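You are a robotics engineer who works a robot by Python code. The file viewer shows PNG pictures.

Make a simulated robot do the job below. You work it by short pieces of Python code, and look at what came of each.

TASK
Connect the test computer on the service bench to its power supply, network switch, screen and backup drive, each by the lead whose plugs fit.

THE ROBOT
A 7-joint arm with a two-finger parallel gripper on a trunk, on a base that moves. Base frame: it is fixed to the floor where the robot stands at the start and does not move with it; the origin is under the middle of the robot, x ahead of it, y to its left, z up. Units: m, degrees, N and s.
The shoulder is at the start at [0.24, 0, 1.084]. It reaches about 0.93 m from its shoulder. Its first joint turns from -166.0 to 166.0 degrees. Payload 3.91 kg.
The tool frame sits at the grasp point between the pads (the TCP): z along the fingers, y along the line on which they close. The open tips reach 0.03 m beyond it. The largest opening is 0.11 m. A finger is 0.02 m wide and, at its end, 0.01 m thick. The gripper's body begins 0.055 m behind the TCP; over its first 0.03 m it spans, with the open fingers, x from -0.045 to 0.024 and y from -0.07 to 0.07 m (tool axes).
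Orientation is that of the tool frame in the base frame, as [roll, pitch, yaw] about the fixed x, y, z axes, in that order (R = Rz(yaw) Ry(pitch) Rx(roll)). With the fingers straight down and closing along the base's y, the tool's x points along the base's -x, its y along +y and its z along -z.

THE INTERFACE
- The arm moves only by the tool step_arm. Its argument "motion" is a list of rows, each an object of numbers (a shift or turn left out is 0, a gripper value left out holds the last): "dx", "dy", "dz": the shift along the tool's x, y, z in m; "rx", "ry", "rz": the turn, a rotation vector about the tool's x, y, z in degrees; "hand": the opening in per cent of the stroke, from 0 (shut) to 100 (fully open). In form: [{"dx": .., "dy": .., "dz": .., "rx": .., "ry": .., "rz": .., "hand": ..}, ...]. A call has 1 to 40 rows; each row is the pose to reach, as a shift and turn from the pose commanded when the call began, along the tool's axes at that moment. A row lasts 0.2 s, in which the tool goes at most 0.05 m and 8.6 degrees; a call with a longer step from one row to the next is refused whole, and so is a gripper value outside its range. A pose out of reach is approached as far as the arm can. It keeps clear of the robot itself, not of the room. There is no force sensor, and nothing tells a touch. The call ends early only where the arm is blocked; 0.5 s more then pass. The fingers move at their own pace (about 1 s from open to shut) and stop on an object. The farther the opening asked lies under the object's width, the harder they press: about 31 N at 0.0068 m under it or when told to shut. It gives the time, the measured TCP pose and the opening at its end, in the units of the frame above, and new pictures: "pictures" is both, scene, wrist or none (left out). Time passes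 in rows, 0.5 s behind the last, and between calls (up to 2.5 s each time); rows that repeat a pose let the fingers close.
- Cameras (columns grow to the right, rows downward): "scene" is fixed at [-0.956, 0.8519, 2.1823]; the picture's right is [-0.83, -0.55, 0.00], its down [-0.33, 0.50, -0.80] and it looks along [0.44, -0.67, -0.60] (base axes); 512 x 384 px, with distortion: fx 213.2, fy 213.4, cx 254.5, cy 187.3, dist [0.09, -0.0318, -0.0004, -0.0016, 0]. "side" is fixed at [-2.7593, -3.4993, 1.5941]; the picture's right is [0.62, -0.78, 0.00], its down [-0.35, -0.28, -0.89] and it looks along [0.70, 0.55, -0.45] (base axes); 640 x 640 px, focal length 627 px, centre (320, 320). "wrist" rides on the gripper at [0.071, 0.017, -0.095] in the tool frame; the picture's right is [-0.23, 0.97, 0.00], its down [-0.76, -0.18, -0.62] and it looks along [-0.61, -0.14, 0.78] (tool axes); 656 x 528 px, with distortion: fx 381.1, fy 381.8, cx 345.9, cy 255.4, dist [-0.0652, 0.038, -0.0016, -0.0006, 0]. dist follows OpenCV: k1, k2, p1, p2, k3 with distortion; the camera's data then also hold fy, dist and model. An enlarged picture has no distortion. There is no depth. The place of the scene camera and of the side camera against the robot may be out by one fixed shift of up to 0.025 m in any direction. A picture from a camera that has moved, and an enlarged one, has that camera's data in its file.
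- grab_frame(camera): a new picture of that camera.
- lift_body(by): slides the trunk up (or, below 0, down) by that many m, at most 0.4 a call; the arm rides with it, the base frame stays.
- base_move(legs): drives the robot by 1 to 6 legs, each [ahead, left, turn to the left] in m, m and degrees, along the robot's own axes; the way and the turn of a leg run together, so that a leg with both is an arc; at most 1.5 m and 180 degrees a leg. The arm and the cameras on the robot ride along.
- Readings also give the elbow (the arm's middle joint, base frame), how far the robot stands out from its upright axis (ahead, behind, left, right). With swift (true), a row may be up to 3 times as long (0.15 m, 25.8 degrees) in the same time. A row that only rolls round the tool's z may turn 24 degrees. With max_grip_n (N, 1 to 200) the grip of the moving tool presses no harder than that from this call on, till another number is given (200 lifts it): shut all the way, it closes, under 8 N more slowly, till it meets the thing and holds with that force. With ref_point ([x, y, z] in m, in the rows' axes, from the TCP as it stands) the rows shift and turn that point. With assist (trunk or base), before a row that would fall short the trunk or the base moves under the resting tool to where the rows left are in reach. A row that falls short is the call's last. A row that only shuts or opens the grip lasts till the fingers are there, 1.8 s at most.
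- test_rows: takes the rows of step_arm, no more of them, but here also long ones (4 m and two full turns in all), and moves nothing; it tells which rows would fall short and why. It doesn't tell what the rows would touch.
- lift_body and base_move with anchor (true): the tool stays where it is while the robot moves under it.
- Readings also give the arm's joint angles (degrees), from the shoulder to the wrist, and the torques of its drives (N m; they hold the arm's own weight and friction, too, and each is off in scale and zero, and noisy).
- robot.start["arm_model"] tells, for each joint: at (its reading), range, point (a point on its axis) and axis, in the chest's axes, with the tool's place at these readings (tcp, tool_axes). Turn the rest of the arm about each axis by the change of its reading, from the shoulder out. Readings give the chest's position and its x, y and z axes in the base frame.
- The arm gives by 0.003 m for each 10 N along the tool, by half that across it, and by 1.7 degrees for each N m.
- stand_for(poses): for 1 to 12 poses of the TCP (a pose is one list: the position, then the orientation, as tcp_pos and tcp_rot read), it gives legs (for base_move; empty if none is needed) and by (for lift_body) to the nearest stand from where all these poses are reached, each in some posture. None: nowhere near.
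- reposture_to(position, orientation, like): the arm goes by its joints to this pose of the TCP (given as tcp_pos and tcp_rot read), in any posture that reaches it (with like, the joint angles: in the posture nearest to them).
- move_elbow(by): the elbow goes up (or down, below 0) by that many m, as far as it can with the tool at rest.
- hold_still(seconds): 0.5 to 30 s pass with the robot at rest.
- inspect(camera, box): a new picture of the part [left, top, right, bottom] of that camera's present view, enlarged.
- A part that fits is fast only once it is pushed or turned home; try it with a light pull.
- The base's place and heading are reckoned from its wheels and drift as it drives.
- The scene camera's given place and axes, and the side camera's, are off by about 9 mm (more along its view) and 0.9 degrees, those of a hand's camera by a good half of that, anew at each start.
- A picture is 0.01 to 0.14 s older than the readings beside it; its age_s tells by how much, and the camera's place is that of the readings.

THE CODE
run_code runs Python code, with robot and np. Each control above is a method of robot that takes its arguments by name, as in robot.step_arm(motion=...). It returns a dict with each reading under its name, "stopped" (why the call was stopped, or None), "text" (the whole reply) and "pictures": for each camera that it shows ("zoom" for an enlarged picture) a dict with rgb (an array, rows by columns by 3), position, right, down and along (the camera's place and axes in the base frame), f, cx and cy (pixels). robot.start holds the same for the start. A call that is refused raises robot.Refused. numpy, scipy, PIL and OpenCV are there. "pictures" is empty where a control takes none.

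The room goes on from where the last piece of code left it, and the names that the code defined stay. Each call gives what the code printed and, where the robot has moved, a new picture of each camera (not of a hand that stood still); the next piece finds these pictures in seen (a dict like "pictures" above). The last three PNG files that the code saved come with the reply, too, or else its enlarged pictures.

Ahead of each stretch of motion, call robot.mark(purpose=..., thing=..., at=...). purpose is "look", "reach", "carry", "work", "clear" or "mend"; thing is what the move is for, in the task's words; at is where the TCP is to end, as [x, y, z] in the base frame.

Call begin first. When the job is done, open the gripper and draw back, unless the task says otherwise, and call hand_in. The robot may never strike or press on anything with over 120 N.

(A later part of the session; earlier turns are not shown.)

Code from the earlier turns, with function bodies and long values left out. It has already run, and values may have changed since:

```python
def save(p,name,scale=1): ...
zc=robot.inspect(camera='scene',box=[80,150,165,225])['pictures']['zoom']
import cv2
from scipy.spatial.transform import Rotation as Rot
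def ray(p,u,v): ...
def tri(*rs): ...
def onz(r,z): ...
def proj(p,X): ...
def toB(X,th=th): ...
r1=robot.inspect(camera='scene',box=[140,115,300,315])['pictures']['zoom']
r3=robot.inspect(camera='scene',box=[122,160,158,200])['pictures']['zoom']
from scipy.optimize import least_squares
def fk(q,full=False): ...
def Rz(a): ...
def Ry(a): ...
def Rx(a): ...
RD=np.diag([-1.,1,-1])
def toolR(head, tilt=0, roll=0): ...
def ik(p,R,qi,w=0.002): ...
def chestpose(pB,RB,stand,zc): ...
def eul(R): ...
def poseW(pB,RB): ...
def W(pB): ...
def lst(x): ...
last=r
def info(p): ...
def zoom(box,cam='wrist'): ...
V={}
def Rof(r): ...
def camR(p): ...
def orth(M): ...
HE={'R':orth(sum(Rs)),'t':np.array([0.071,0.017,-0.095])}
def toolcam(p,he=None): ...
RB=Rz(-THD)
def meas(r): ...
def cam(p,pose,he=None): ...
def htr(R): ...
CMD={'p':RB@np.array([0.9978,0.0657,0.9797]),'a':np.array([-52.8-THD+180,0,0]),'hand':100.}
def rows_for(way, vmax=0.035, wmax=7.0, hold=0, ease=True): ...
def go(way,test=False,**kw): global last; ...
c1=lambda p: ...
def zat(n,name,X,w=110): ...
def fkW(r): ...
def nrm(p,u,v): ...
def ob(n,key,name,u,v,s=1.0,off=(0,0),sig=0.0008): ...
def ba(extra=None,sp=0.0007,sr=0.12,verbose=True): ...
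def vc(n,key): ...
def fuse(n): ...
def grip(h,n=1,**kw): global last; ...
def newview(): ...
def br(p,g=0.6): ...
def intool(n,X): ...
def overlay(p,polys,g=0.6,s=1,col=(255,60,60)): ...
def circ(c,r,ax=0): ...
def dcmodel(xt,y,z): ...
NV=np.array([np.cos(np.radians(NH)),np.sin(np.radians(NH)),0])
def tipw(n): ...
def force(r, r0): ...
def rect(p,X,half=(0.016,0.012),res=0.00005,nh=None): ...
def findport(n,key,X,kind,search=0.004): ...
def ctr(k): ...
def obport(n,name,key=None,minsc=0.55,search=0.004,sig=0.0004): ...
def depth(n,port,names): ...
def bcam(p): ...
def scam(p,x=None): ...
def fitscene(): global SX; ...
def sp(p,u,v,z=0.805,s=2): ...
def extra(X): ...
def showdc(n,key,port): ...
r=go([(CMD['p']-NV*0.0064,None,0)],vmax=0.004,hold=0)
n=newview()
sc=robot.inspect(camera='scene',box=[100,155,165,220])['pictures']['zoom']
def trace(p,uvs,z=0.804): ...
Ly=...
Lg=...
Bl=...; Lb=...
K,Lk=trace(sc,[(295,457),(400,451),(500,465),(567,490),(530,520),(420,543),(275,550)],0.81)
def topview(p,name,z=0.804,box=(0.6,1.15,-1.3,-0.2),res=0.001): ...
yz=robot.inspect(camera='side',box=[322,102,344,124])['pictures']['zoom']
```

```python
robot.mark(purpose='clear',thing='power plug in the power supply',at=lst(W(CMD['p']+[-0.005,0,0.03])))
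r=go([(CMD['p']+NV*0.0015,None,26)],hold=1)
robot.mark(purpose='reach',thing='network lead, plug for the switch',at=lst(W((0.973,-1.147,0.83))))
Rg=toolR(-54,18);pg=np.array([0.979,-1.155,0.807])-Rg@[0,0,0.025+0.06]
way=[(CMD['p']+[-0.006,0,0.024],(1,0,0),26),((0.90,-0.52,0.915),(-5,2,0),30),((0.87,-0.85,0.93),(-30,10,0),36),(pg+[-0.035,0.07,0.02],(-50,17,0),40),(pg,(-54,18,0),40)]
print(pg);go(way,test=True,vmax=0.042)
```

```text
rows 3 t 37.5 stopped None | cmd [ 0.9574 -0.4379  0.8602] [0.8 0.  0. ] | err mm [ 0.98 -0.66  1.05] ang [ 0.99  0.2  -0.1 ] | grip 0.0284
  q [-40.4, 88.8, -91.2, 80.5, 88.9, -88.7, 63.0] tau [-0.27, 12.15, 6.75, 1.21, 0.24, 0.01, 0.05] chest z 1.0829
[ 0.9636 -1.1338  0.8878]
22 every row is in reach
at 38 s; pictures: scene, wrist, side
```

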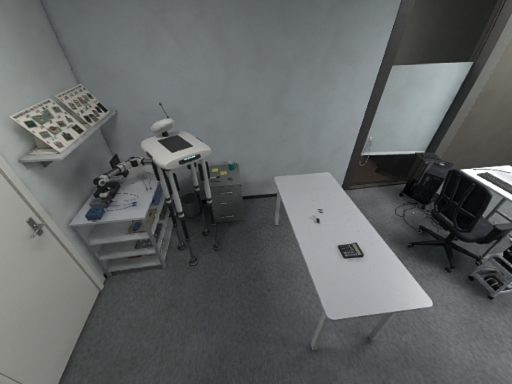

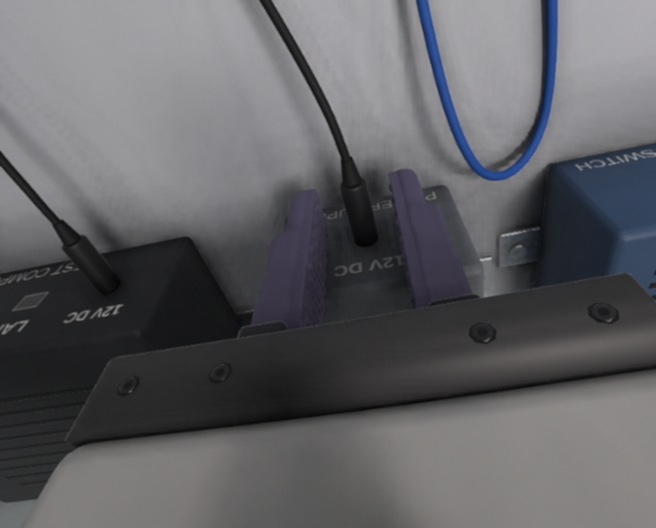

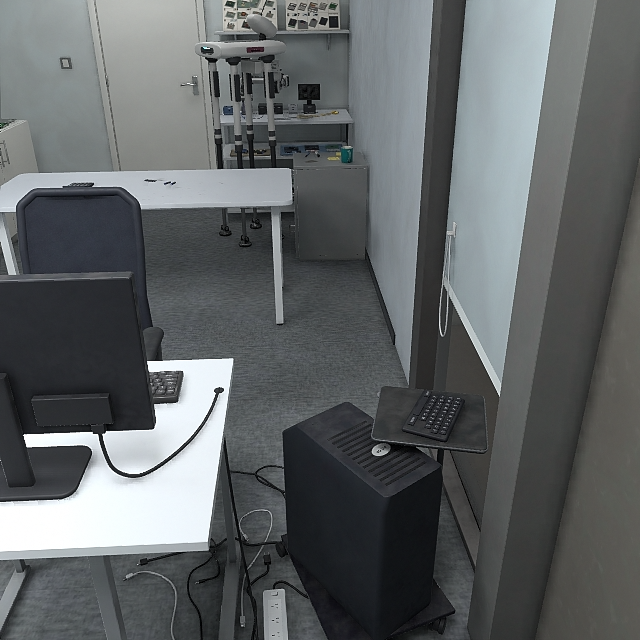

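```python
c1_,c2_=sp(zc,432,228,0.916),sp(zc,493,140,0.916);print('panel',c1_,c2_)
assert min(c1_[0],c2_[0])>1.02
r=go(way,vmax=0.042,hold=1)
n=newview()
a=zat(n,'y1',(0.978,-1.154,0.807),130);b=zat(n,'y2',(0.944,-1.175,0.807),130)
save(np.hstack([br(a,0.8),br(b,0.8)]),'a.png',1.3)
```

```text
panel [ 1.0284 -0.8345  0.916 ] [ 1.0277 -1.0136  0.916 ]
rows 23 t 42.6 stopped None | cmd [ 0.9636 -1.1338  0.8878] [-54.  18.   0.] | err mm [ 1.65 -0.02 -1.04] ang [-54.11  18.     0.11] | grip 0.0437
  q [12.3, 87.9, -88.2, 61.8, 74.1, -78.2, 47.9] tau [-0.29, 13.72, 6.06, 1.05, -0.06, 0.08, 0.1] chest z 1.0926
at 43 s; pictures: scene, wrist, side, a.png
```

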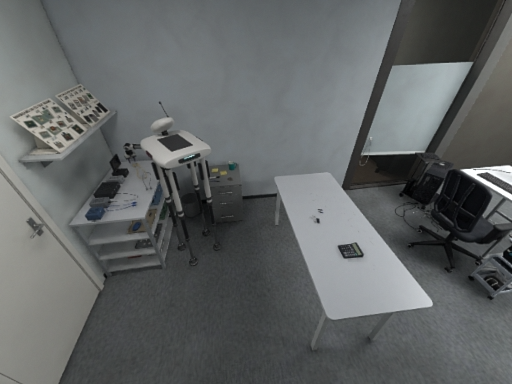

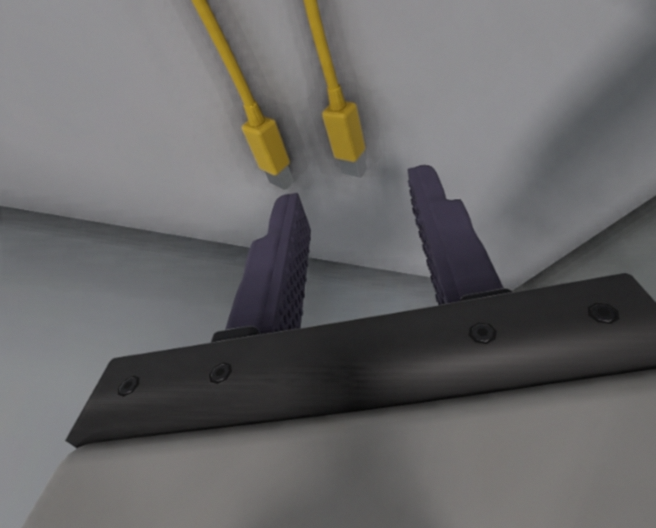

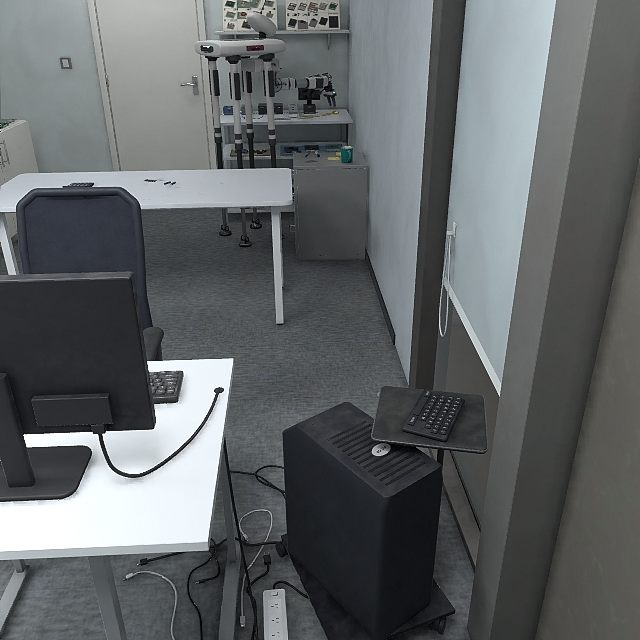

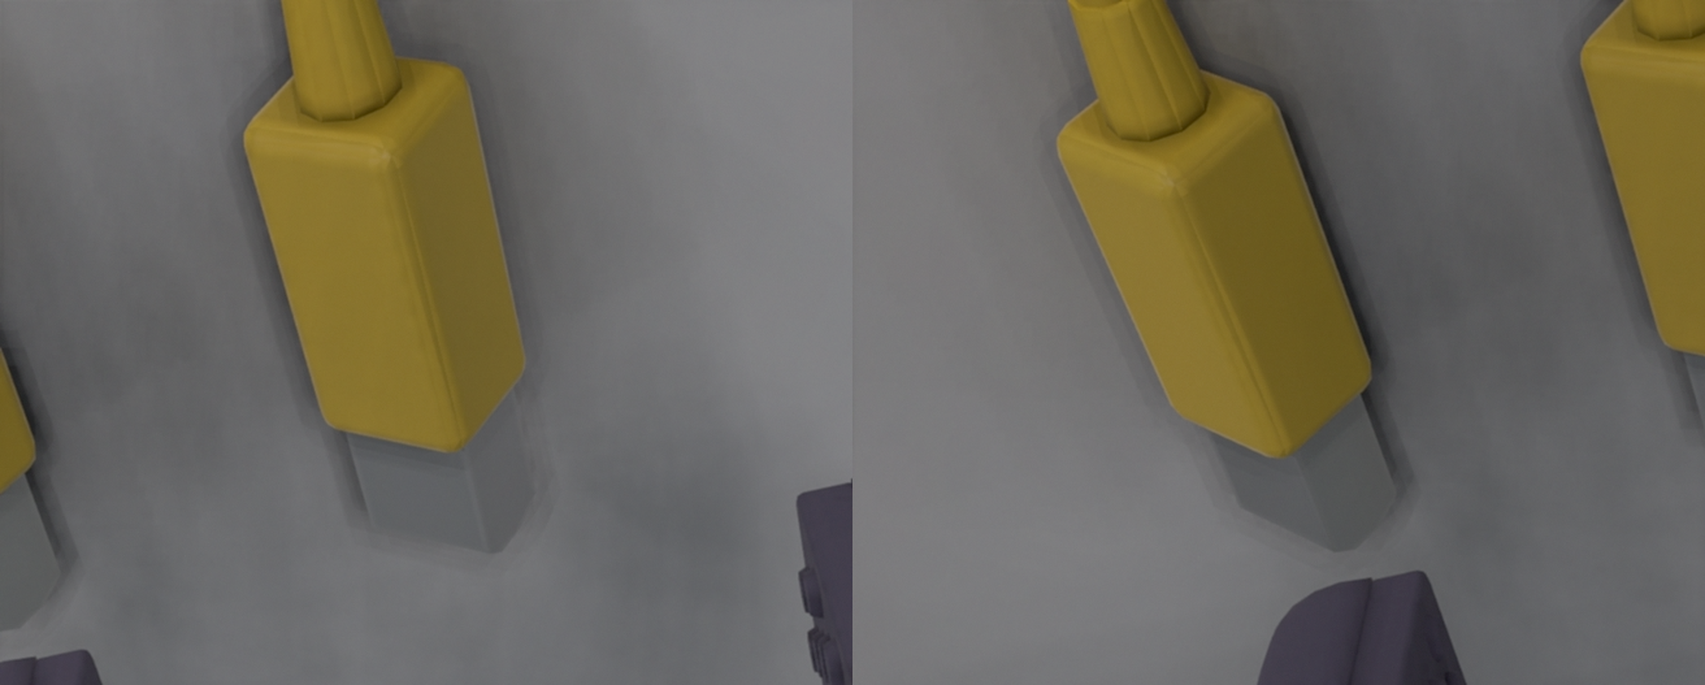

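```python
ZT=0.7992
def plugR(h,pitch,roll): return Rz(h)@Ry(-pitch)@Rx(roll)   # plug axes: x to the tip, y left, z up
def boxfit(cs,obs,x0,fixed=None,table=True,rr=0.0006):
    # obs: list of (cam,(sx,sy,sz),uv); sx 0 rear,1 front of boot; x: pos(3) of boot front centre,h,pitch,roll,L,w,t (mm,deg)
    def pts(x,sg):
        sg=np.array(sg,float);return x[:3]*1e-3+np.c_[(sg[:,0]-1)*x[6],sg[:,1]*x[7]/2,sg[:,2]*x[8]/2]*1e-3@plugR(*x[3:6]).T
    def f(x):
        r=[(proj(c,pts(x,[s]))[0]-uv)/2 for c,s,uv in obs]
        if table:
            z=pts(x,[(a,b,c) for a in(0,1) for b in(-1,1) for c in(-1,1)])[:,2].min();r.append([(z-ZT)/0.0005])
        r.append([x[4]/5])
        if fixed: r.append([(x[i]-v)/0.05 for i,v in fixed.items()])
        return np.concatenate(r)
    s=least_squares(f,np.array(x0,float));print(np.round(s.x,1),'res',np.round(np.abs(s.fun).max(),1));return s.x
c=vc(18,'y1');print(n)
o1=[(c,s,np.array(uv)/1.3) for s,uv in [((0,-1,1),(242,128)),((0,1,1),(392,156)),((0,1,-1),(468,66)),((1,-1,1),(326,428)),((1,1,1),(459,456)),((1,1,-1),(527,372))]]
y1=boxfit(None,o1,[985,-1165,807,-54,0,25,28,15,12])
c=vc(18,'y2')
o2=[(c,s,(np.array(uv)-[853,0])/1.3) for s,uv in [((0,-1,1),(1055,138)),((0,1,1),(1172,178)),((0,1,-1),(1276,96)),((1,-1,1),(1174,412)),((1,1,1),(1283,461)),((1,1,-1),(1373,380))]]
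y2=boxfit(None,o2,[950,-1185,807,-54,0,25,28,15,12])
```

```text
18
[  978.9 -1157.3   809.2   -55.7     3.7    34.8    27.5    12.9    11. ] res 0.8
[  943.7 -1177.9   809.6   -57.9     4.5    41.1    26.2    12.8    11. ] res 0.9
at 43 s; pictures: none, as the robot has not moved
```

```python
c=vc(1,'blue')
# blue plugs point to -u; their left (+y) side faces -v, toward the camera
ob2=[(c,s,np.array(uv)) for s,uv in [((0,1,-1),(170,209)),((1,1,-1),(331,145)),((1,1,1),(353,205)),((0,1,1),(187,273)),((0,-1,1),(205,301)),((1,-1,1),(365,234))]]
bl2=boxfit(None,ob2,[750,-435,807,195,0,0,28,8,16])
ob1=[(c,s,np.array(uv)) for s,uv in [((0,1,-1),(270,368)),((1,1,-1),(424,305)),((1,1,1),(446,366)),((0,1,1),(286,430)),((0,-1,1),(303,453)),((1,-1,1),(457,391))]]
bl1=boxfit(None,ob1,[740,-395,807,195,0,0,28,8,16])
print('wall',sp(r1,620,322,0.0),sp(r1,720,313,0.0))
def showbox(c,x,col=(255,60,60),shell=None):
    R=plugR(*x[3:6]);L,w,t=x[6:9]*1e-3;o=x[:3]*1e-3;out=[]
    def box(a,b,w,t):
        q=[(-1,-1),(1,-1),(1,1),(-1,1),(-1,-1)]
        for s in (a,b): out.append((o+np.array([(s,i*w/2,j*t/2) for i,j in q])@R.T,col))
        for i,j in q[:4]: out.append((o+np.array([(a,i*w/2,j*t/2),(b,i*w/2,j*t/2)])@R.T,col))
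    box(-L,0,w,t)
    if shell: box(0,*shell)
    return out
save(np.hstack([overlay(vc(18,'y1'),showbox(None,y1,shell=(0.012,0.0117,0.008)),0.8,1.3),overlay(vc(1,'blue'),showbox(None,bl2,shell=(0.01,0.0045,0.012))+showbox(None,bl1),0.8,1.3)]),'a.png')
def graspat(x,back,tilt,roll,over,head=None,dy=0):
    # TCP so that the fingertips reach 'over' past the plug's axis, 'back' behind the boot's front
    Rp=plugR(*x[3:6]);C=x[:3]*1e-3-Rp[:,0]*back;h=x[3] if head is None else head
    R=toolR(h,tilt,roll);return C-R@[0,-dy,0.03-over],(h,tilt,roll)
pg,ag=graspat(y1,0.0165,5,20,0.002);print(pg,ag,toolR(*ag)[:,2])
Rg=toolR(*ag)
go([(pg-Rg[:,2]*0.02,ag,22),(pg,ag,22)],test=True)
C_=RB@np.array(last['chest axes']).T;cp=RB@np.array(last['chest position'])
q,e=ik(C_.T@(pg-cp),C_.T@Rg,np.array(last['joint angles']));print(q,e,(fk(q,True)[2]@C_.T+cp))
```

```text
[ 749.7 -435.9  806.7  192.1   -0.8    1.1   26.7    6.7   14.9] res 1.0
[ 739.7 -397.7  806.7  194.4   -0.1   -1.1   27.2    6.2   14.9] res 0.9
wall [-0.4163 -1.3245  0.    ] [-0.8296 -1.3279  0.    ]
[ 0.9603 -1.1471  0.8343] (np.float64(-55.6542611233474), 5, 20) [ 0.3305  0.1203 -0.9361]
6 every row is in reach
[ 11.3574  78.9123 -77.6681  45.5996  88.0502 -76.1893  30.8755] 0.0009347653108567053 [[ 0.414  -0.6775  1.1926]
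 [ 0.414  -0.6775  1.0926]
 [ 0.4533 -0.776   1.0718]
 [ 0.5774 -0.9943  1.0307]
 [ 0.669  -1.0721  1.0225]
 [ 0.8925 -1.1717  1.0262]
 [ 0.9157 -1.1633  0.9607]]
at 43 s; pictures: scene, wrist, side, a.png
```

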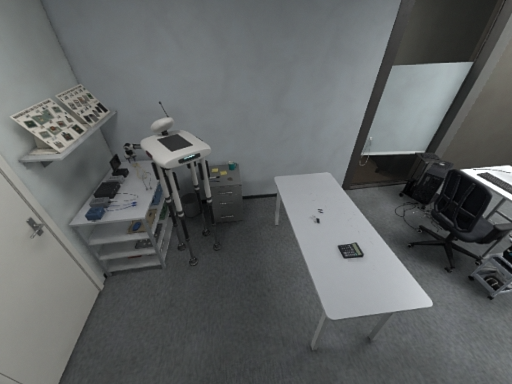

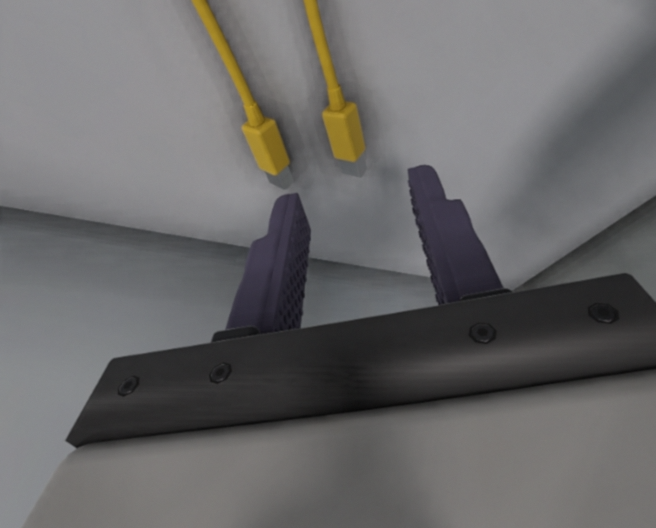

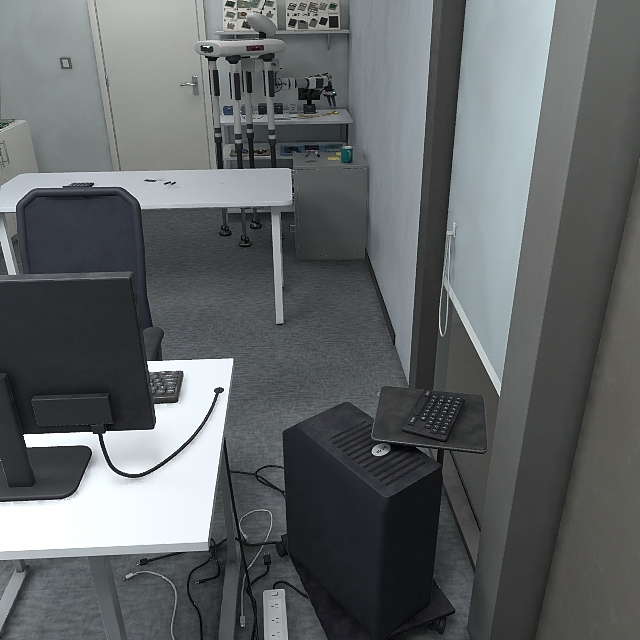

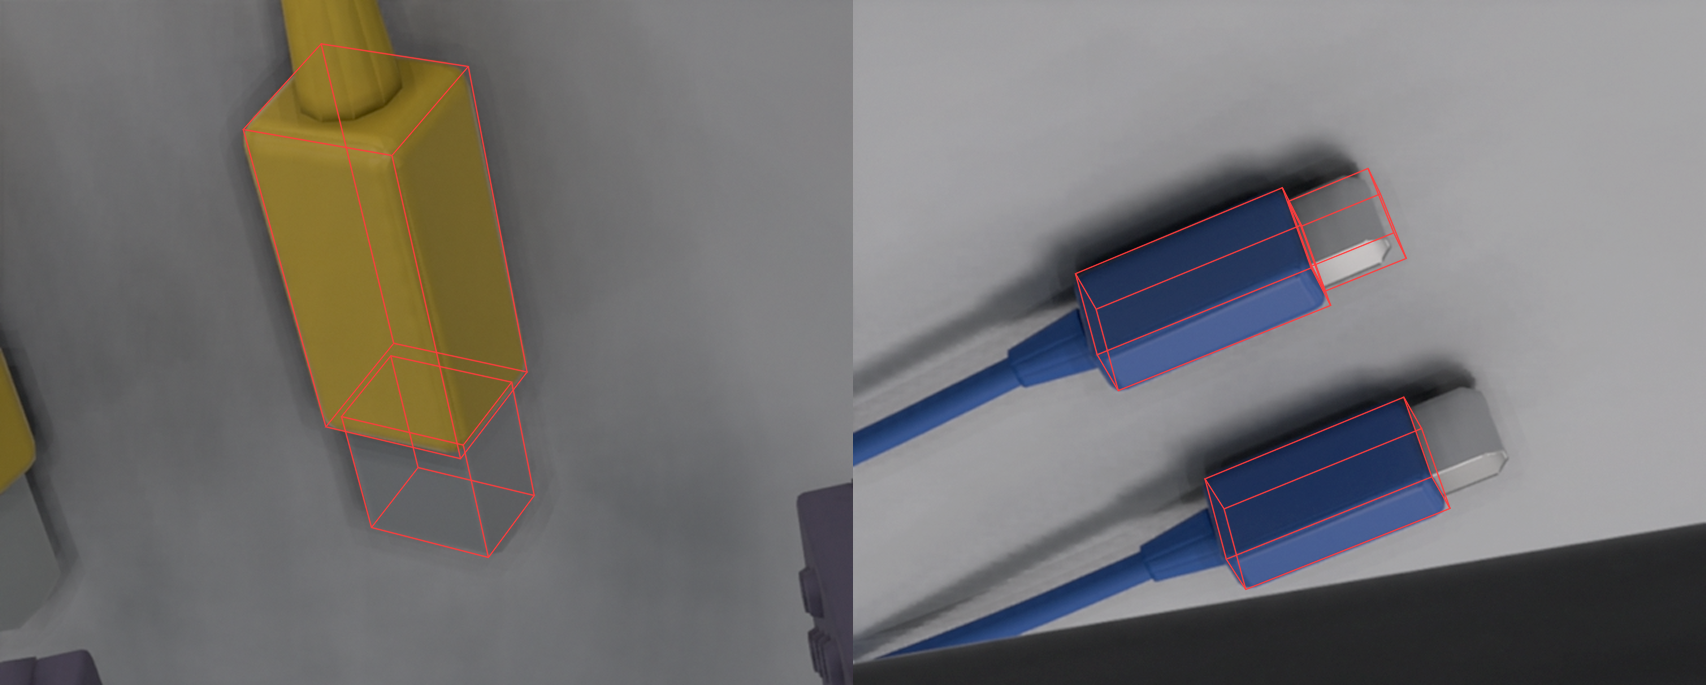

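```python
pg,ag=graspat(y1,0.0165,4.5,25,-0.0005);Rg=toolR(*ag)
pg=pg+[-0.001,0,0]
r=go([(pg-Rg[:,2]*0.022,ag,21),(pg,ag,21)],vmax=0.025,hold=1)
n=newview()
a=zat(n,'y1',y1[:3]*1e-3+[-0.004,0.006,0],165);b=zat(n,'y2',y2[:3]*1e-3+[-0.004,0.006,0],165)
save(np.hstack([overlay(vc(n,'y1'),showbox(None,y1,shell=(0.012,0.0117,0.008)),0.8,1.3),overlay(vc(n,'y2'),showbox(None,y2),0.8,1.3)]),'a.png')
```

```text
rows 9 t 44.6 stopped None | cmd [ 0.9566 -1.149   0.8357] [-55.6543   4.5     25.    ] | err mm [-0.16 -1.18  2.25] ang [-57.31   3.72  25.06] | grip 0.0233
  q [12.8, 77.1, -74.3, 45.9, 89.6, -75.9, 28.3] tau [0.19, 14.1, 4.73, 2.84, 0.41, 0.44, -0.07] chest z 1.0927
at 45 s; pictures: scene, wrist, side, a.png
```

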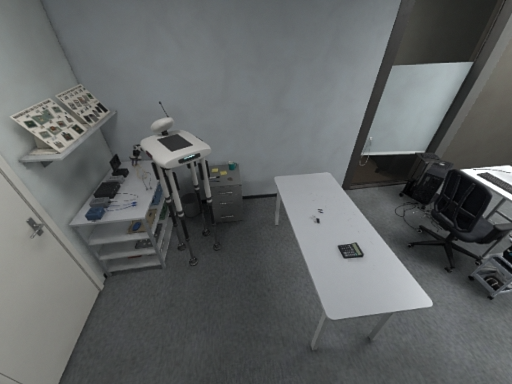

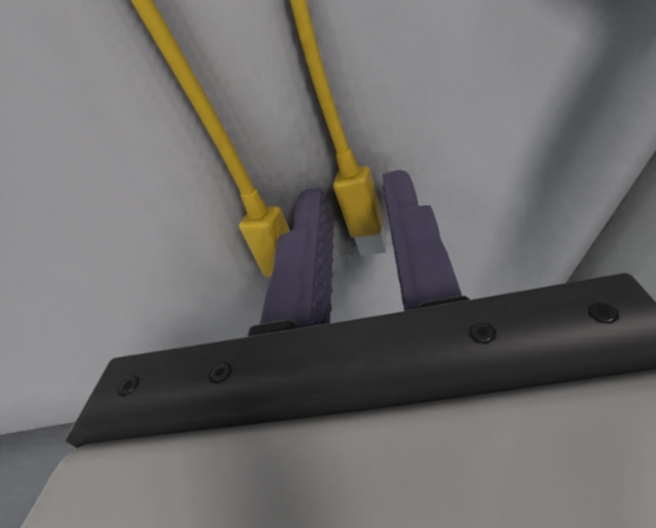

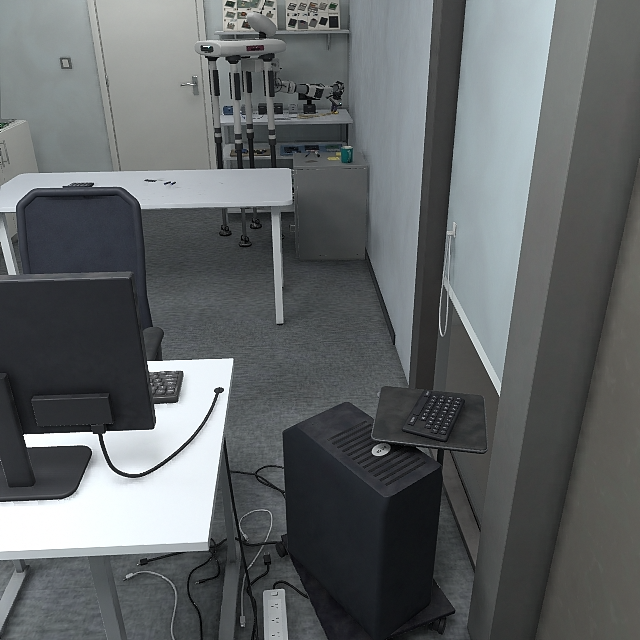

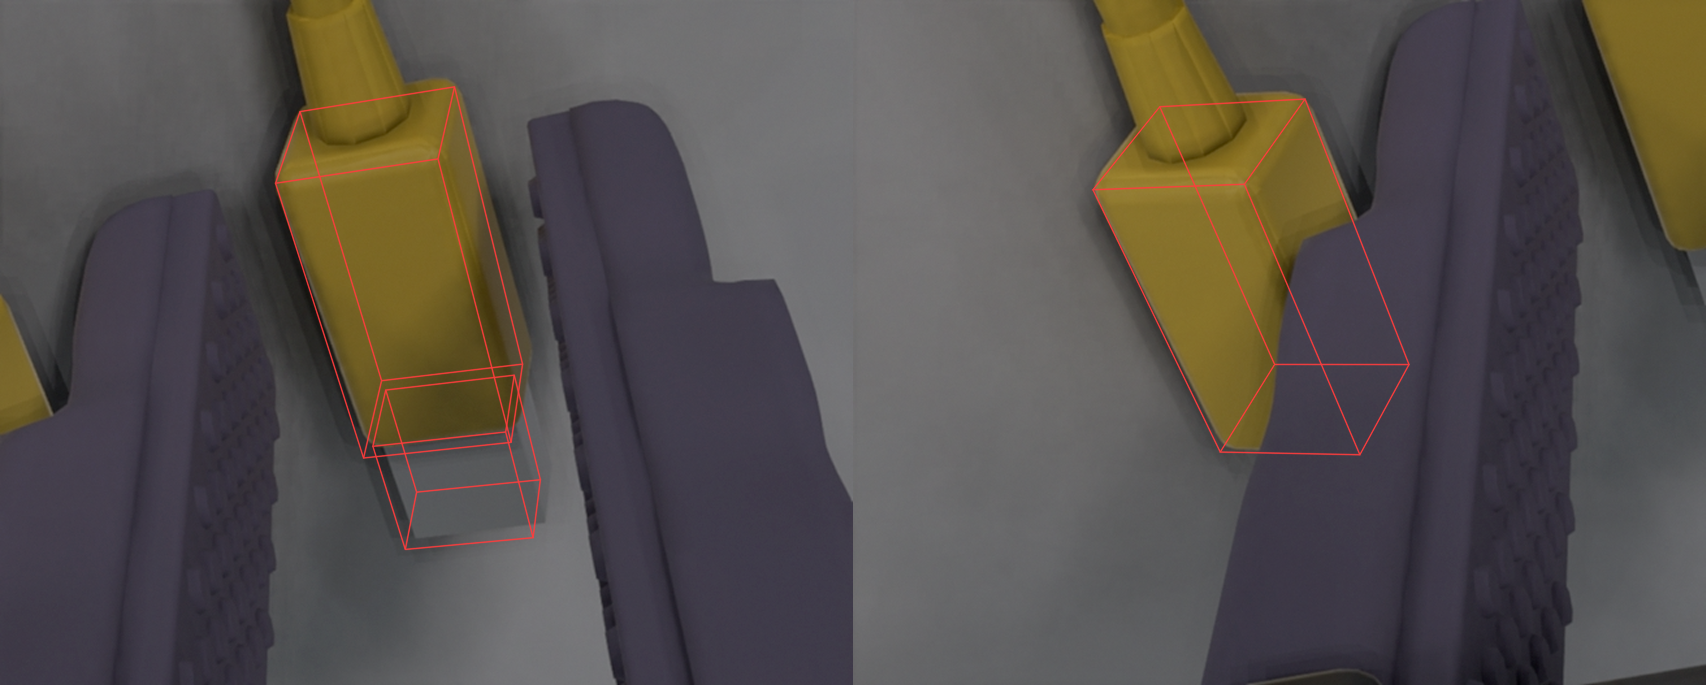

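```python
c=vc(19,'y1')
o1b=[(c,s,np.array(uv)/1.3) for s,uv in [((0,-1,1),(274,180)),((0,1,1),(437,155)),((0,1,-1),(453,79)),((1,-1,1),(370,447)),((1,1,1),(519,434)),((1,1,-1),(533,357))]]
y1b=boxfit(None,o1+o1b,y1,table=False)
y1c=boxfit(None,o1b,y1,fixed={6:27.5,7:12.9,8:11},table=False)
def reltool(n,x):
    p,R=V[n].get('fit',V[n]['pose']);Rp=plugR(*x[3:6]);M=(R@RD).T@Rp
    return R.T@(x[:3]*1e-3-p)*1e3,Rot.from_matrix(M).as_euler('ZYX',degrees=True)*[1,-1,1]
for x in (y1,y1b,y1c): print(reltool(19,x))
print(np.round((np.array(V[19]['srcs'])-V[19]['pose'][0])*1e3,1))
p,R=V[19]['pose']
for X in [(0.01,-0.0117,0.03),(0.01,-0.0217,0.03),(-0.01,-0.0217,0.03)]: print((p+R@np.array(X))[2])
```

```text
[  978.3 -1156.    810.7   -55.      5.3    35.5    26.7    12.9    10.9] res 2.1
[  979.4 -1156.4   809.3   -53.8     3.6    36.4    27.5    12.9    11. ] res 1.2
(array([-17.0149,   0.6081,  32.5012]), array([ 1.3174, -1.104 ,  9.9249]))
(array([-15.6762,   1.4983,  31.1399]), array([ 2.6055,  0.0777, 10.7257]))
(array([-16.5054,   1.5098,  32.7652]), array([ 2.9313, -1.9276, 11.7176]))
[[-0.1 -1.2  0.8]
 [ 0.9  0.5 -0.3]
 [-0.8  0.7 -0.6]
 [ 0.1 -0.  -1.4]]
0.8042861483927133
0.8000750674493831
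0.8015217444687227
at 45 s; pictures: none, as the robot has not moved
```

```python
ym=(y1b+y1c)/2
pg,ag=graspat(ym,0.0165,4.0,21,0.0022,head=-53.2)
pg=pg-[0,0,0.0012]   # the hand stands about this much above its command here
print(pg-CMD['p'])
r=go([(CMD['p']+(pg-CMD['p'])*0.3,(-54.5,4.3,23.5),17),(pg,ag,17)],vmax=0.004,ease=False)
r=grip(0)
n=newview()
a=zat(n,'y1',y1[:3]*1e-3+[-0.004,0.006,0],150)
save(br(a,0.8),'a.png',1.5)
```

```text
[ 0.0035  0.0018 -0.0023]
rows 2 t 45.5 stopped None | cmd [ 0.9602 -1.1472  0.8334] [-53.2   4.   21. ] | err mm [0.11 0.75 3.13] ang [-54.61   3.73  21.25] | grip 0.0184
  q [9.9, 78.6, -75.4, 42.1, 88.6, -77.9, 25.9] tau [-1.12, 14.27, 4.2, 3.04, 0.69, 0.36, 0.03] chest z 1.0926
t 46.3 grip 0.0129 None err [2.52 0.77 1.23] [-54.51   3.73  21.25] tau [0.53, 13.68, 4.73, 2.51, 0.47, 0.08, 0.04]
at 46 s; pictures: scene, wrist, side, a.png
```

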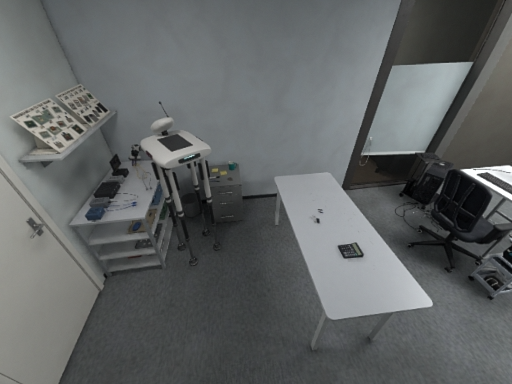

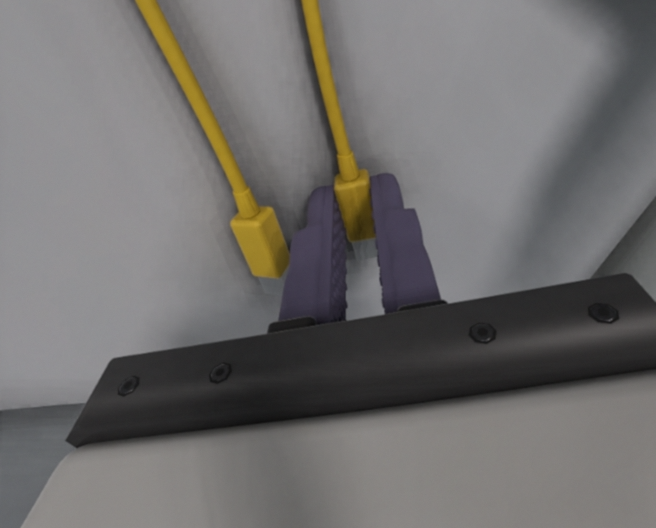

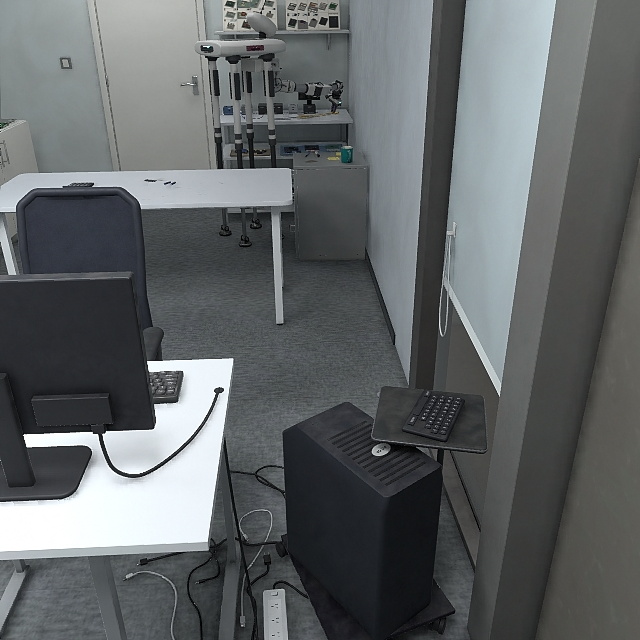

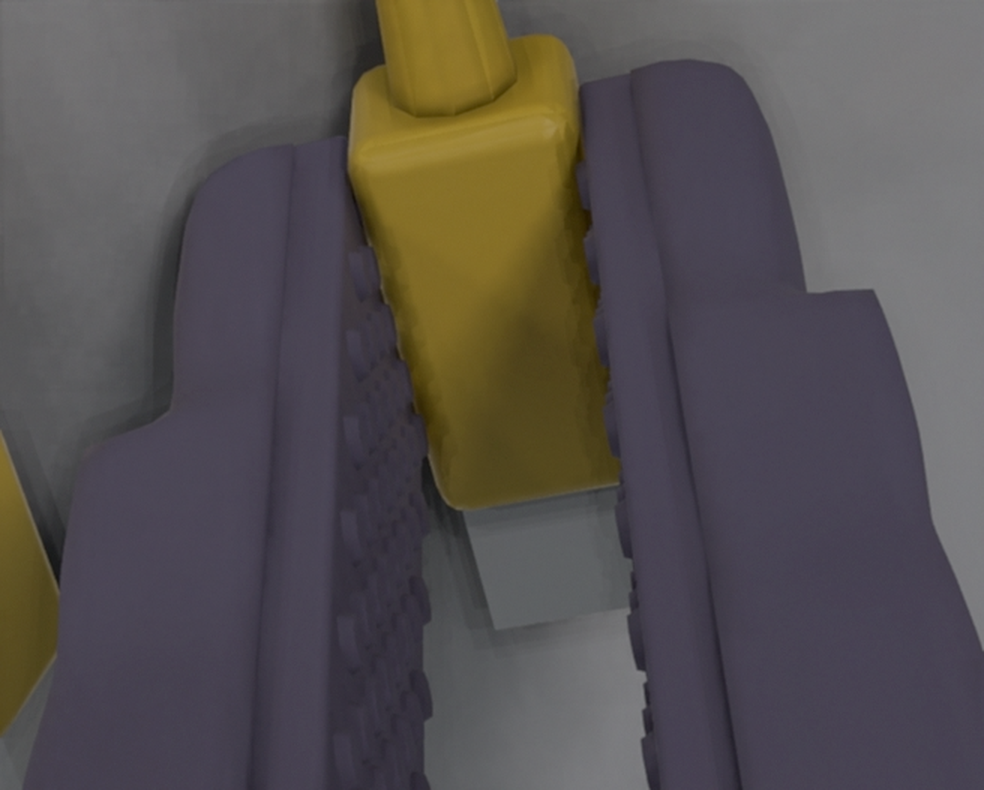

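```python
V[20]['y2']=zat(20,'y2',y2[:3]*1e-3+[-0.004,0.006,0],150)
def pproj(c,X):
    k=(X-c['position'])@camR(c);return np.c_[k[:,0]/k[:,2]*c['f']+c['cx'],k[:,1]/k[:,2]*c['f']+c['cy']],k[:,2]
from scipy.spatial import ConvexHull
def hulldist(c,X,uv,r=0):
    P,d=pproj(c,X);H=ConvexHull(P).vertices;A=P[H];B=np.roll(A,-1,0);dA=d[H];dB=np.roll(dA,-1)
    E=B-A;t=np.clip(((uv[:,None]-A)*E).sum(2)/(E*E).sum(1),0,1);D=np.linalg.norm(uv[:,None]-(A+t[...,None]*E),axis=2)
    j=D.argmin(1);i=np.arange(len(uv));dep=dA[j]+t[i,j]*(dB-dA)[j]
    cr=E[None,:,0]*(uv[:,None,1]-A[None,:,1])-E[None,:,1]*(uv[:,None,0]-A[None,:,0])
    sg=np.where((cr>0).all(1),-1,1)
    return sg*D[i,j]-r*c['f']/dep
SG=np.array([(a,b,c) for a in(-1,1) for b in(-1,1) for c in(-1,1)],float)
def bootpts(x,dims):
    L,w,t,r=dims[:4];return (x[:3]+(SG*[L/2-r,w/2-r,t/2-r]-[L/2,0,0])@plugR(*x[3:6]).T)*1e-3
def shellpts(x,sh):
    l,w,t,cl,ci=sh;q=SG[:4,1:]
    P=np.vstack([np.c_[np.full(4,a),q*[w/2-i,t/2-i]] for a,i in((0,0),(l-cl,0),(l,ci))])
    return (x[:3]+P@plugR(*x[3:6]).T)*1e-3
def maskpts(p,col):
    f=p['rgb'].astype(np.float32);f=cv2.GaussianBlur(f,(0,0),0.8);s=f.sum(2)+1
    if col=='y': m=(f[...,0]+f[...,1]-2*f[...,2]);th=0.45*np.percentile(m[m>30],25);fin=(f[...,2]-f[...,1])/s>0.025
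    if col=='b': m=(f[...,2]-f[...,0]);th=max(22,0.5*np.percentile(m[m>28],25));fin=((f[...,0]-f[...,1])/s>0.005)&((f[...,2]-f[...,1])/s>0.025)&(m<th)
    M=(m>th).astype(np.uint8);fin=cv2.dilate(cv2.morphologyEx(fin.astype(np.uint8),cv2.MORPH_OPEN,np.ones((5,5))),np.ones((13,13)))
    cs=cv2.findContours(M,cv2.RETR_EXTERNAL,cv2.CHAIN_APPROX_NONE)[0];P=np.vstack([c[:,0] for c in cs if len(c)>100])
    ok=(fin[P[:,1],P[:,0]]==0)&(P[:,0]>2)&(P[:,1]>2)&(P[:,0]<M.shape[1]-3)&(P[:,1]<M.shape[0]-3)
    return P[ok][::3]+0.5
def selpts(c,x,dims,P,tol=14):
    d=hulldist(c,bootpts(x,dims),P,dims[3]*1e-3)
    R=plugR(*x[3:6]);rel=(x[:3]+np.array([(-dims[0]+a,b*4.8,c_*4.8) for a in(1,-14) for b in(-1,1) for c_ in(-1,1)])@R.T)*1e-3
    return P[(np.abs(d)<tol)&(hulldist(c,rel,P)>0)]
def drawfit(c,x,dims,sh,P=None,g=0.8,s=1.3,extra=[]):
    im=overlay(c,extra,g,s)
    Pp,d=pproj(c,bootpts(x,dims));t=np.linspace(0,2*np.pi,24)
    Q=np.vstack([p+dims[3]*1e-3*c['f']/dd*np.c_[np.cos(t),np.sin(t)] for p,dd in zip(Pp,d)]);H=Q[ConvexHull(Q).vertices]
    cv2.polylines(im,[np.round((H*s-0.5)*16).astype(np.int32)],True,(255,0,0),1,cv2.LINE_AA,4)
    if sh is not None:
        Q=pproj(c,shellpts(x,sh))[0]
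        for idx in ([1,3,7,5,1],[5,7,11,9,5],[4,5,9,8,4],[6,7,11,10,6],[0,4],[2,6]):
            cv2.polylines(im,[np.round((Q[idx]*s-0.5)*16).astype(np.int32)],False,(0,255,0),1,cv2.LINE_AA,4)
    if P is not None:
        for p in P: cv2.circle(im,tuple(np.round(p*s).astype(int)),1,(0,255,255),-1)
    return im
DY=np.array([28,14,12,1.2]);SHY=np.array([12,11.7,8,2,1.0])
sets=[(18,'y1',0,y1),(19,'y1',0,y1c),(18,'y2',1,y2),(19,'y2',1,y2),(20,'y2',1,y2)]
data=[]
for n_,key,k,x in sets:
    c=vc(n_,key);P=selpts(c,x,DY,maskpts(c,'y'),22);data.append((n_,key,k,P));print(n_,key,len(P))
def f(z):
    dims=z[:4];xs=[z[4:10],z[10:16]];dv={n_:z[16+3*i:19+3*i] for i,n_ in enumerate((18,19,20))};r=[]
    for n_,key,k,P in data:
        c=dict(vc(n_,key));c['position']=c['position']+dv[n_]*1e-3
        r.append((hulldist(c,bootpts(xs[k],dims),P,dims[3]*1e-3)+0.5)/3)
    r.append(z[16:]/0.7)
    r.append([(bootpts(x,dims)[:,2].min()-dims[3]*1e-3-ZT)/0.0007 for x in xs])
    return np.concatenate(r)
s=least_squares(f,np.r_[DY,y1[:6],y2[:6],np.zeros(9)],loss='soft_l1');print(np.round(s.x,2),np.std(s.fun)*3)
DY=s.x[:4];zz=s.x
ims=[]
for n_,key,k,P in data[:4]:
    c=dict(vc(n_,key));i=(18,19,20).index(n_);c['position']=c['position']+zz[16+3*i:19+3*i]*1e-3;ims.append(drawfit(c,zz[4+6*k:10+6*k],DY,SHY,P))
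save(np.vstack([np.hstack(ims[:2]),np.hstack(ims[2:])]),'a.png')
```

```text
18 y1 216
19 y1 206
18 y2 202
19 y2 113
20 y2 202
[   27.77    13.83    12.34     1.86   978.78 -1156.08   810.27   -54.85     5.75    34.25   944.5  -1178.01   809.12   -57.       3.44    41.72
     0.14     0.62    -0.15     0.23    -0.05    -0.08    -0.41    -0.52     0.06] 0.5728693560628596
at 46 s; pictures: a.png
```

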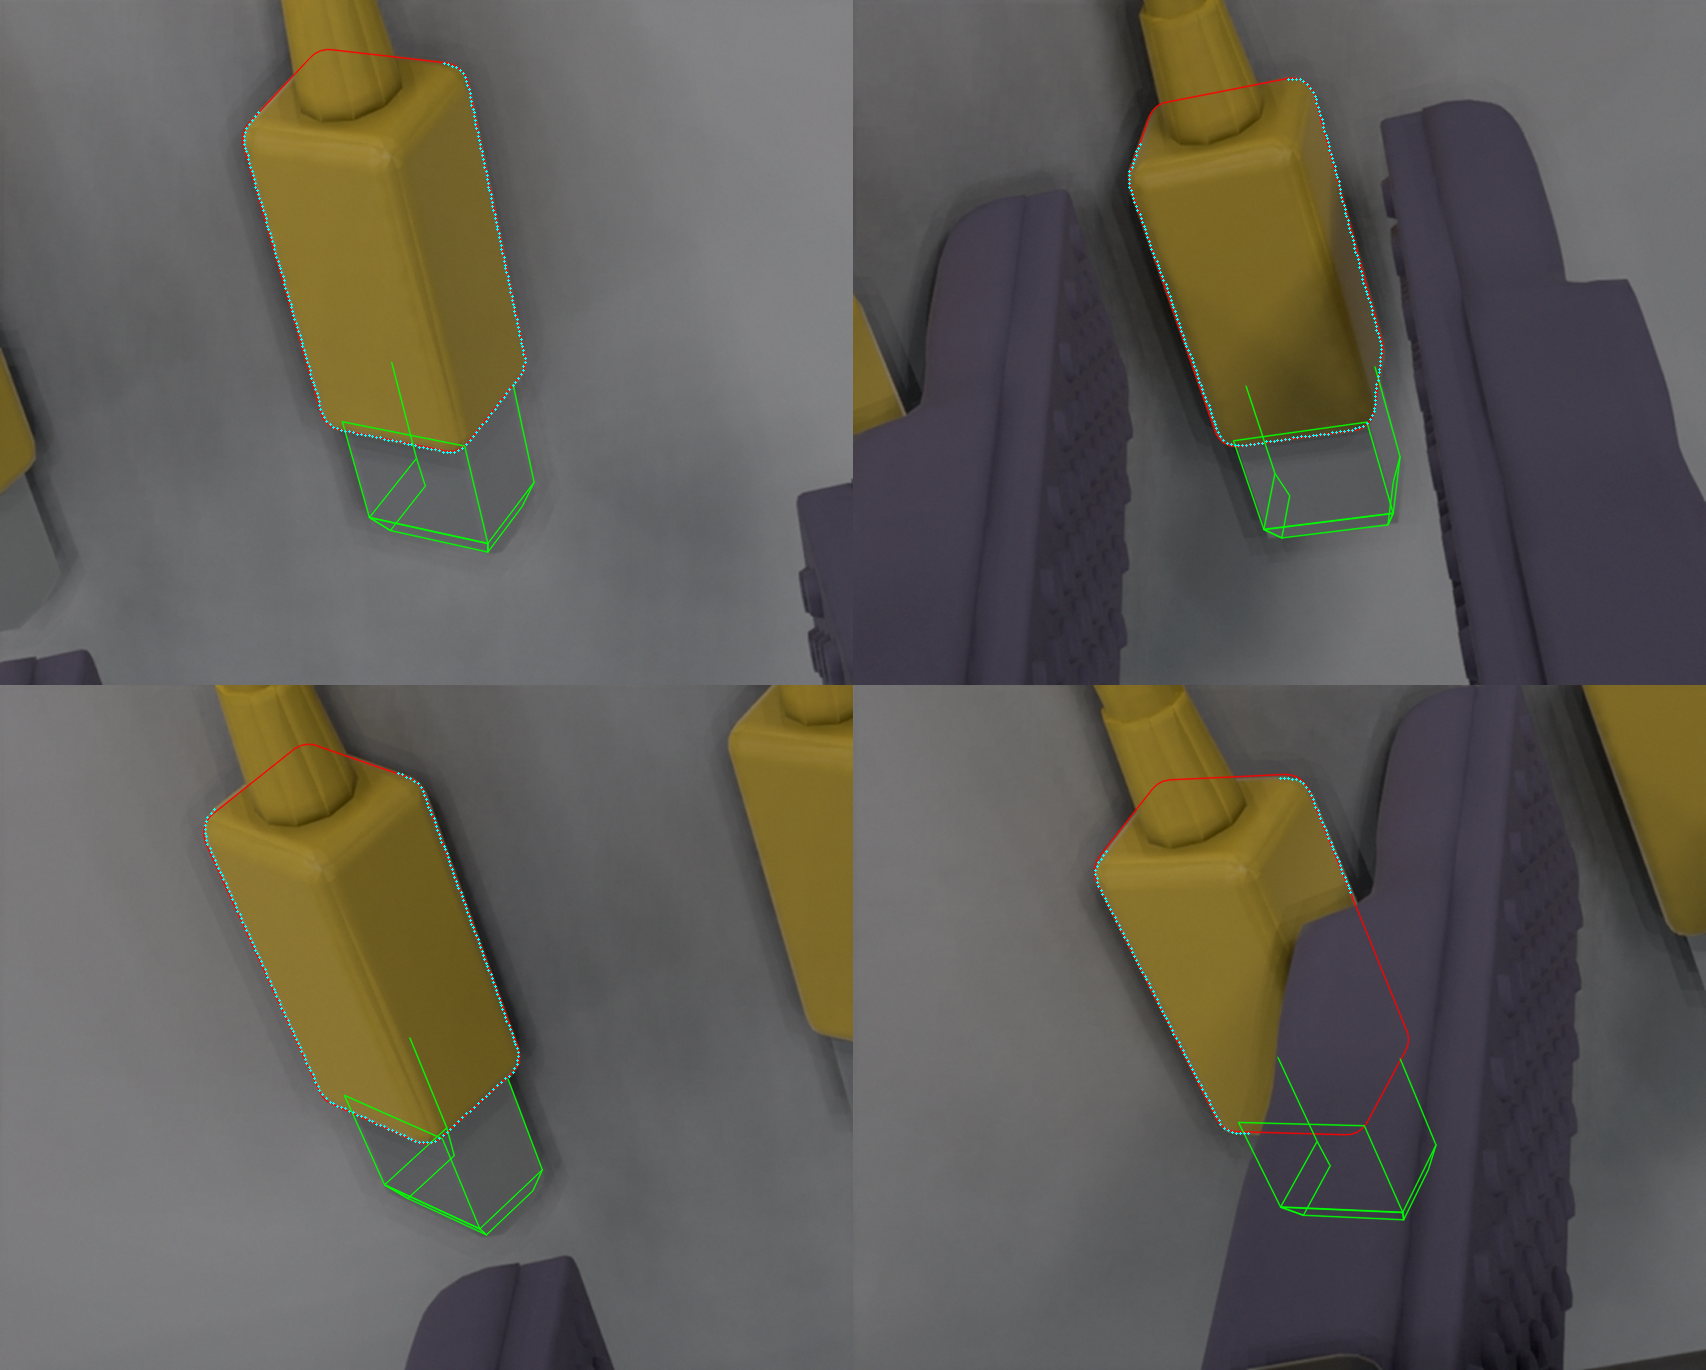

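```python
def hcam(p):
    # camera in 'hand' axes: x forward (tool -x), y left, z up (tool -z), origin TCP
    q=dict(p);q['position']=RD@HE['t'];q['right'],q['down'],q['along']=(RD@HE['R']).T;return q
def fitplug(c,x0,dims,P,sh=None,PS=None,prior=None,verbose=True):
    def f(x):
        r=[(hulldist(c,bootpts(x,dims),P,dims[3]*1e-3)+0.5)/np.sqrt(max(len(P),12)/12)/0.7]
        if PS is not None: r.append(hulldist(c,shellpts(x,sh),np.array(PS,float))/1.5)
        if prior: r.append([(x[i]-m)/s for i,(m,s) in prior.items()])
        return np.concatenate(r)
    s=least_squares(f,np.array(x0[:6],float),loss='soft_l1')
    sd=np.sqrt(np.diag(np.linalg.inv(s.jac.T@s.jac)))
    if verbose: print('fit',np.round(s.x,2),'sd',np.round(sd,2),'n',len(P),'rms',np.round(np.std(hulldist(c,bootpts(s.x,dims),P,dims[3]*1e-3)),2))
    return s.x
c=hcam(V[20]['y1'])
x0=np.array([16,0,-28,0,0,3.])
Pm=np.array([(351,105),(348,150),(358,200),(430,460),(438,480),(578,80),(356,84)])/1.5
P=np.vstack([selpts(c,x0,DY,maskpts(c,'y'),30),Pm])
xh=fitplug(c,x0,DY,P,prior={1:(0,0.4),3:(0,0.7)})
P=np.vstack([selpts(c,xh,DY,maskpts(c,'y'),4),Pm])
xh=fitplug(c,xh,DY,P,prior={1:(0,0.4),3:(0,0.7)})
save(drawfit(c,xh,DY,SHY,P,s=1.5),'a.png')
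p,R=V[20]['pose'];print('before closing, in hand axes',RD@R.T@(zz[4:7]*1e-3-p-zz[22:25]*1e-3)*1e3,Rot.from_matrix((R@RD).T@plugR(*zz[7:10])).as_euler('ZYX',degrees=True)*[1,-1,1])
```

```text
fit [ 15.36   0.03 -28.46  -0.35  -1.38   1.2 ] sd [0.36 0.09 0.32 0.33 1.71 0.87] n 74 rms 0.43
fit [ 15.42   0.03 -28.51  -0.32  -1.17   1.3 ] sd [0.34 0.09 0.31 0.33 1.71 0.86] n 76 rms 0.44
before closing, in hand axes [ 16.0395  -1.0123 -27.239 ] [ 0.3188  1.7672 13.1238]
at 46 s; pictures: a.png
```

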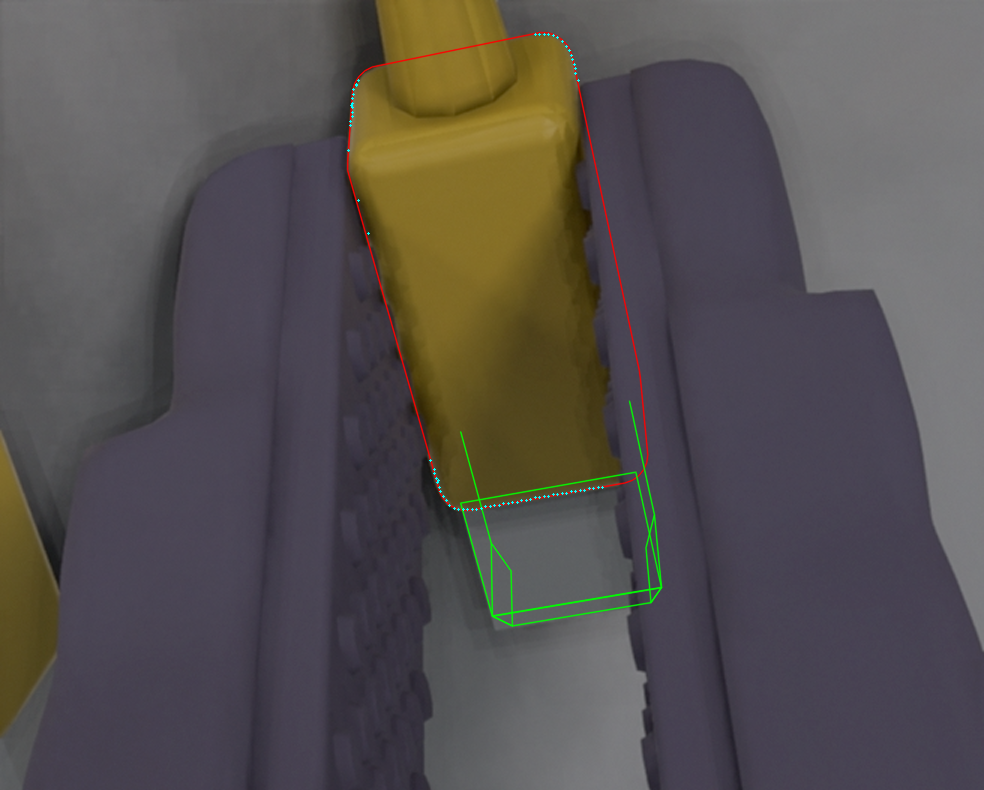

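```python
robot.mark(purpose='carry',thing='network lead plug to the switch LAN port',at=lst(W((0.958,-0.298,0.8635))))
way=[(CMD['p']+[-0.008,0.004,0.03],(-50,4,16),0),((0.90,-1.06,0.90),(-30,3,5),0),((0.87,-0.85,0.91),(0,0,0),0),((0.85,-0.60,0.915),(30,0,0),0),((0.84,-0.40,0.91),(45,0,0),0)]
r=go(way,vmax=0.034,hold=1)
def scene(name='a.png',top='b.png'):
    global sc
    sc=robot.inspect(camera='scene',box=[95,152,168,222])['pictures']['zoom'];save(sc,name,2)
    if top: topview(scam(sc),top)
scene()
```

```text
rows 30 t 52.6 stopped None | cmd [ 0.84 -0.4   0.91] [45.  0.  0.] | err mm [ 0.67 -0.76 -0.7 ] ang [44.89  0.3  -0.1 ] | grip 0.0129
  q [-39.0, 89.1, -85.8, 101.9, 89.8, -94.1, 39.1] tau [0.64, 10.68, 7.42, 0.81, 0.18, 0.11, 0.11] chest z 1.0896
at 53 s; pictures: scene, wrist, side, a.png, b.png
```

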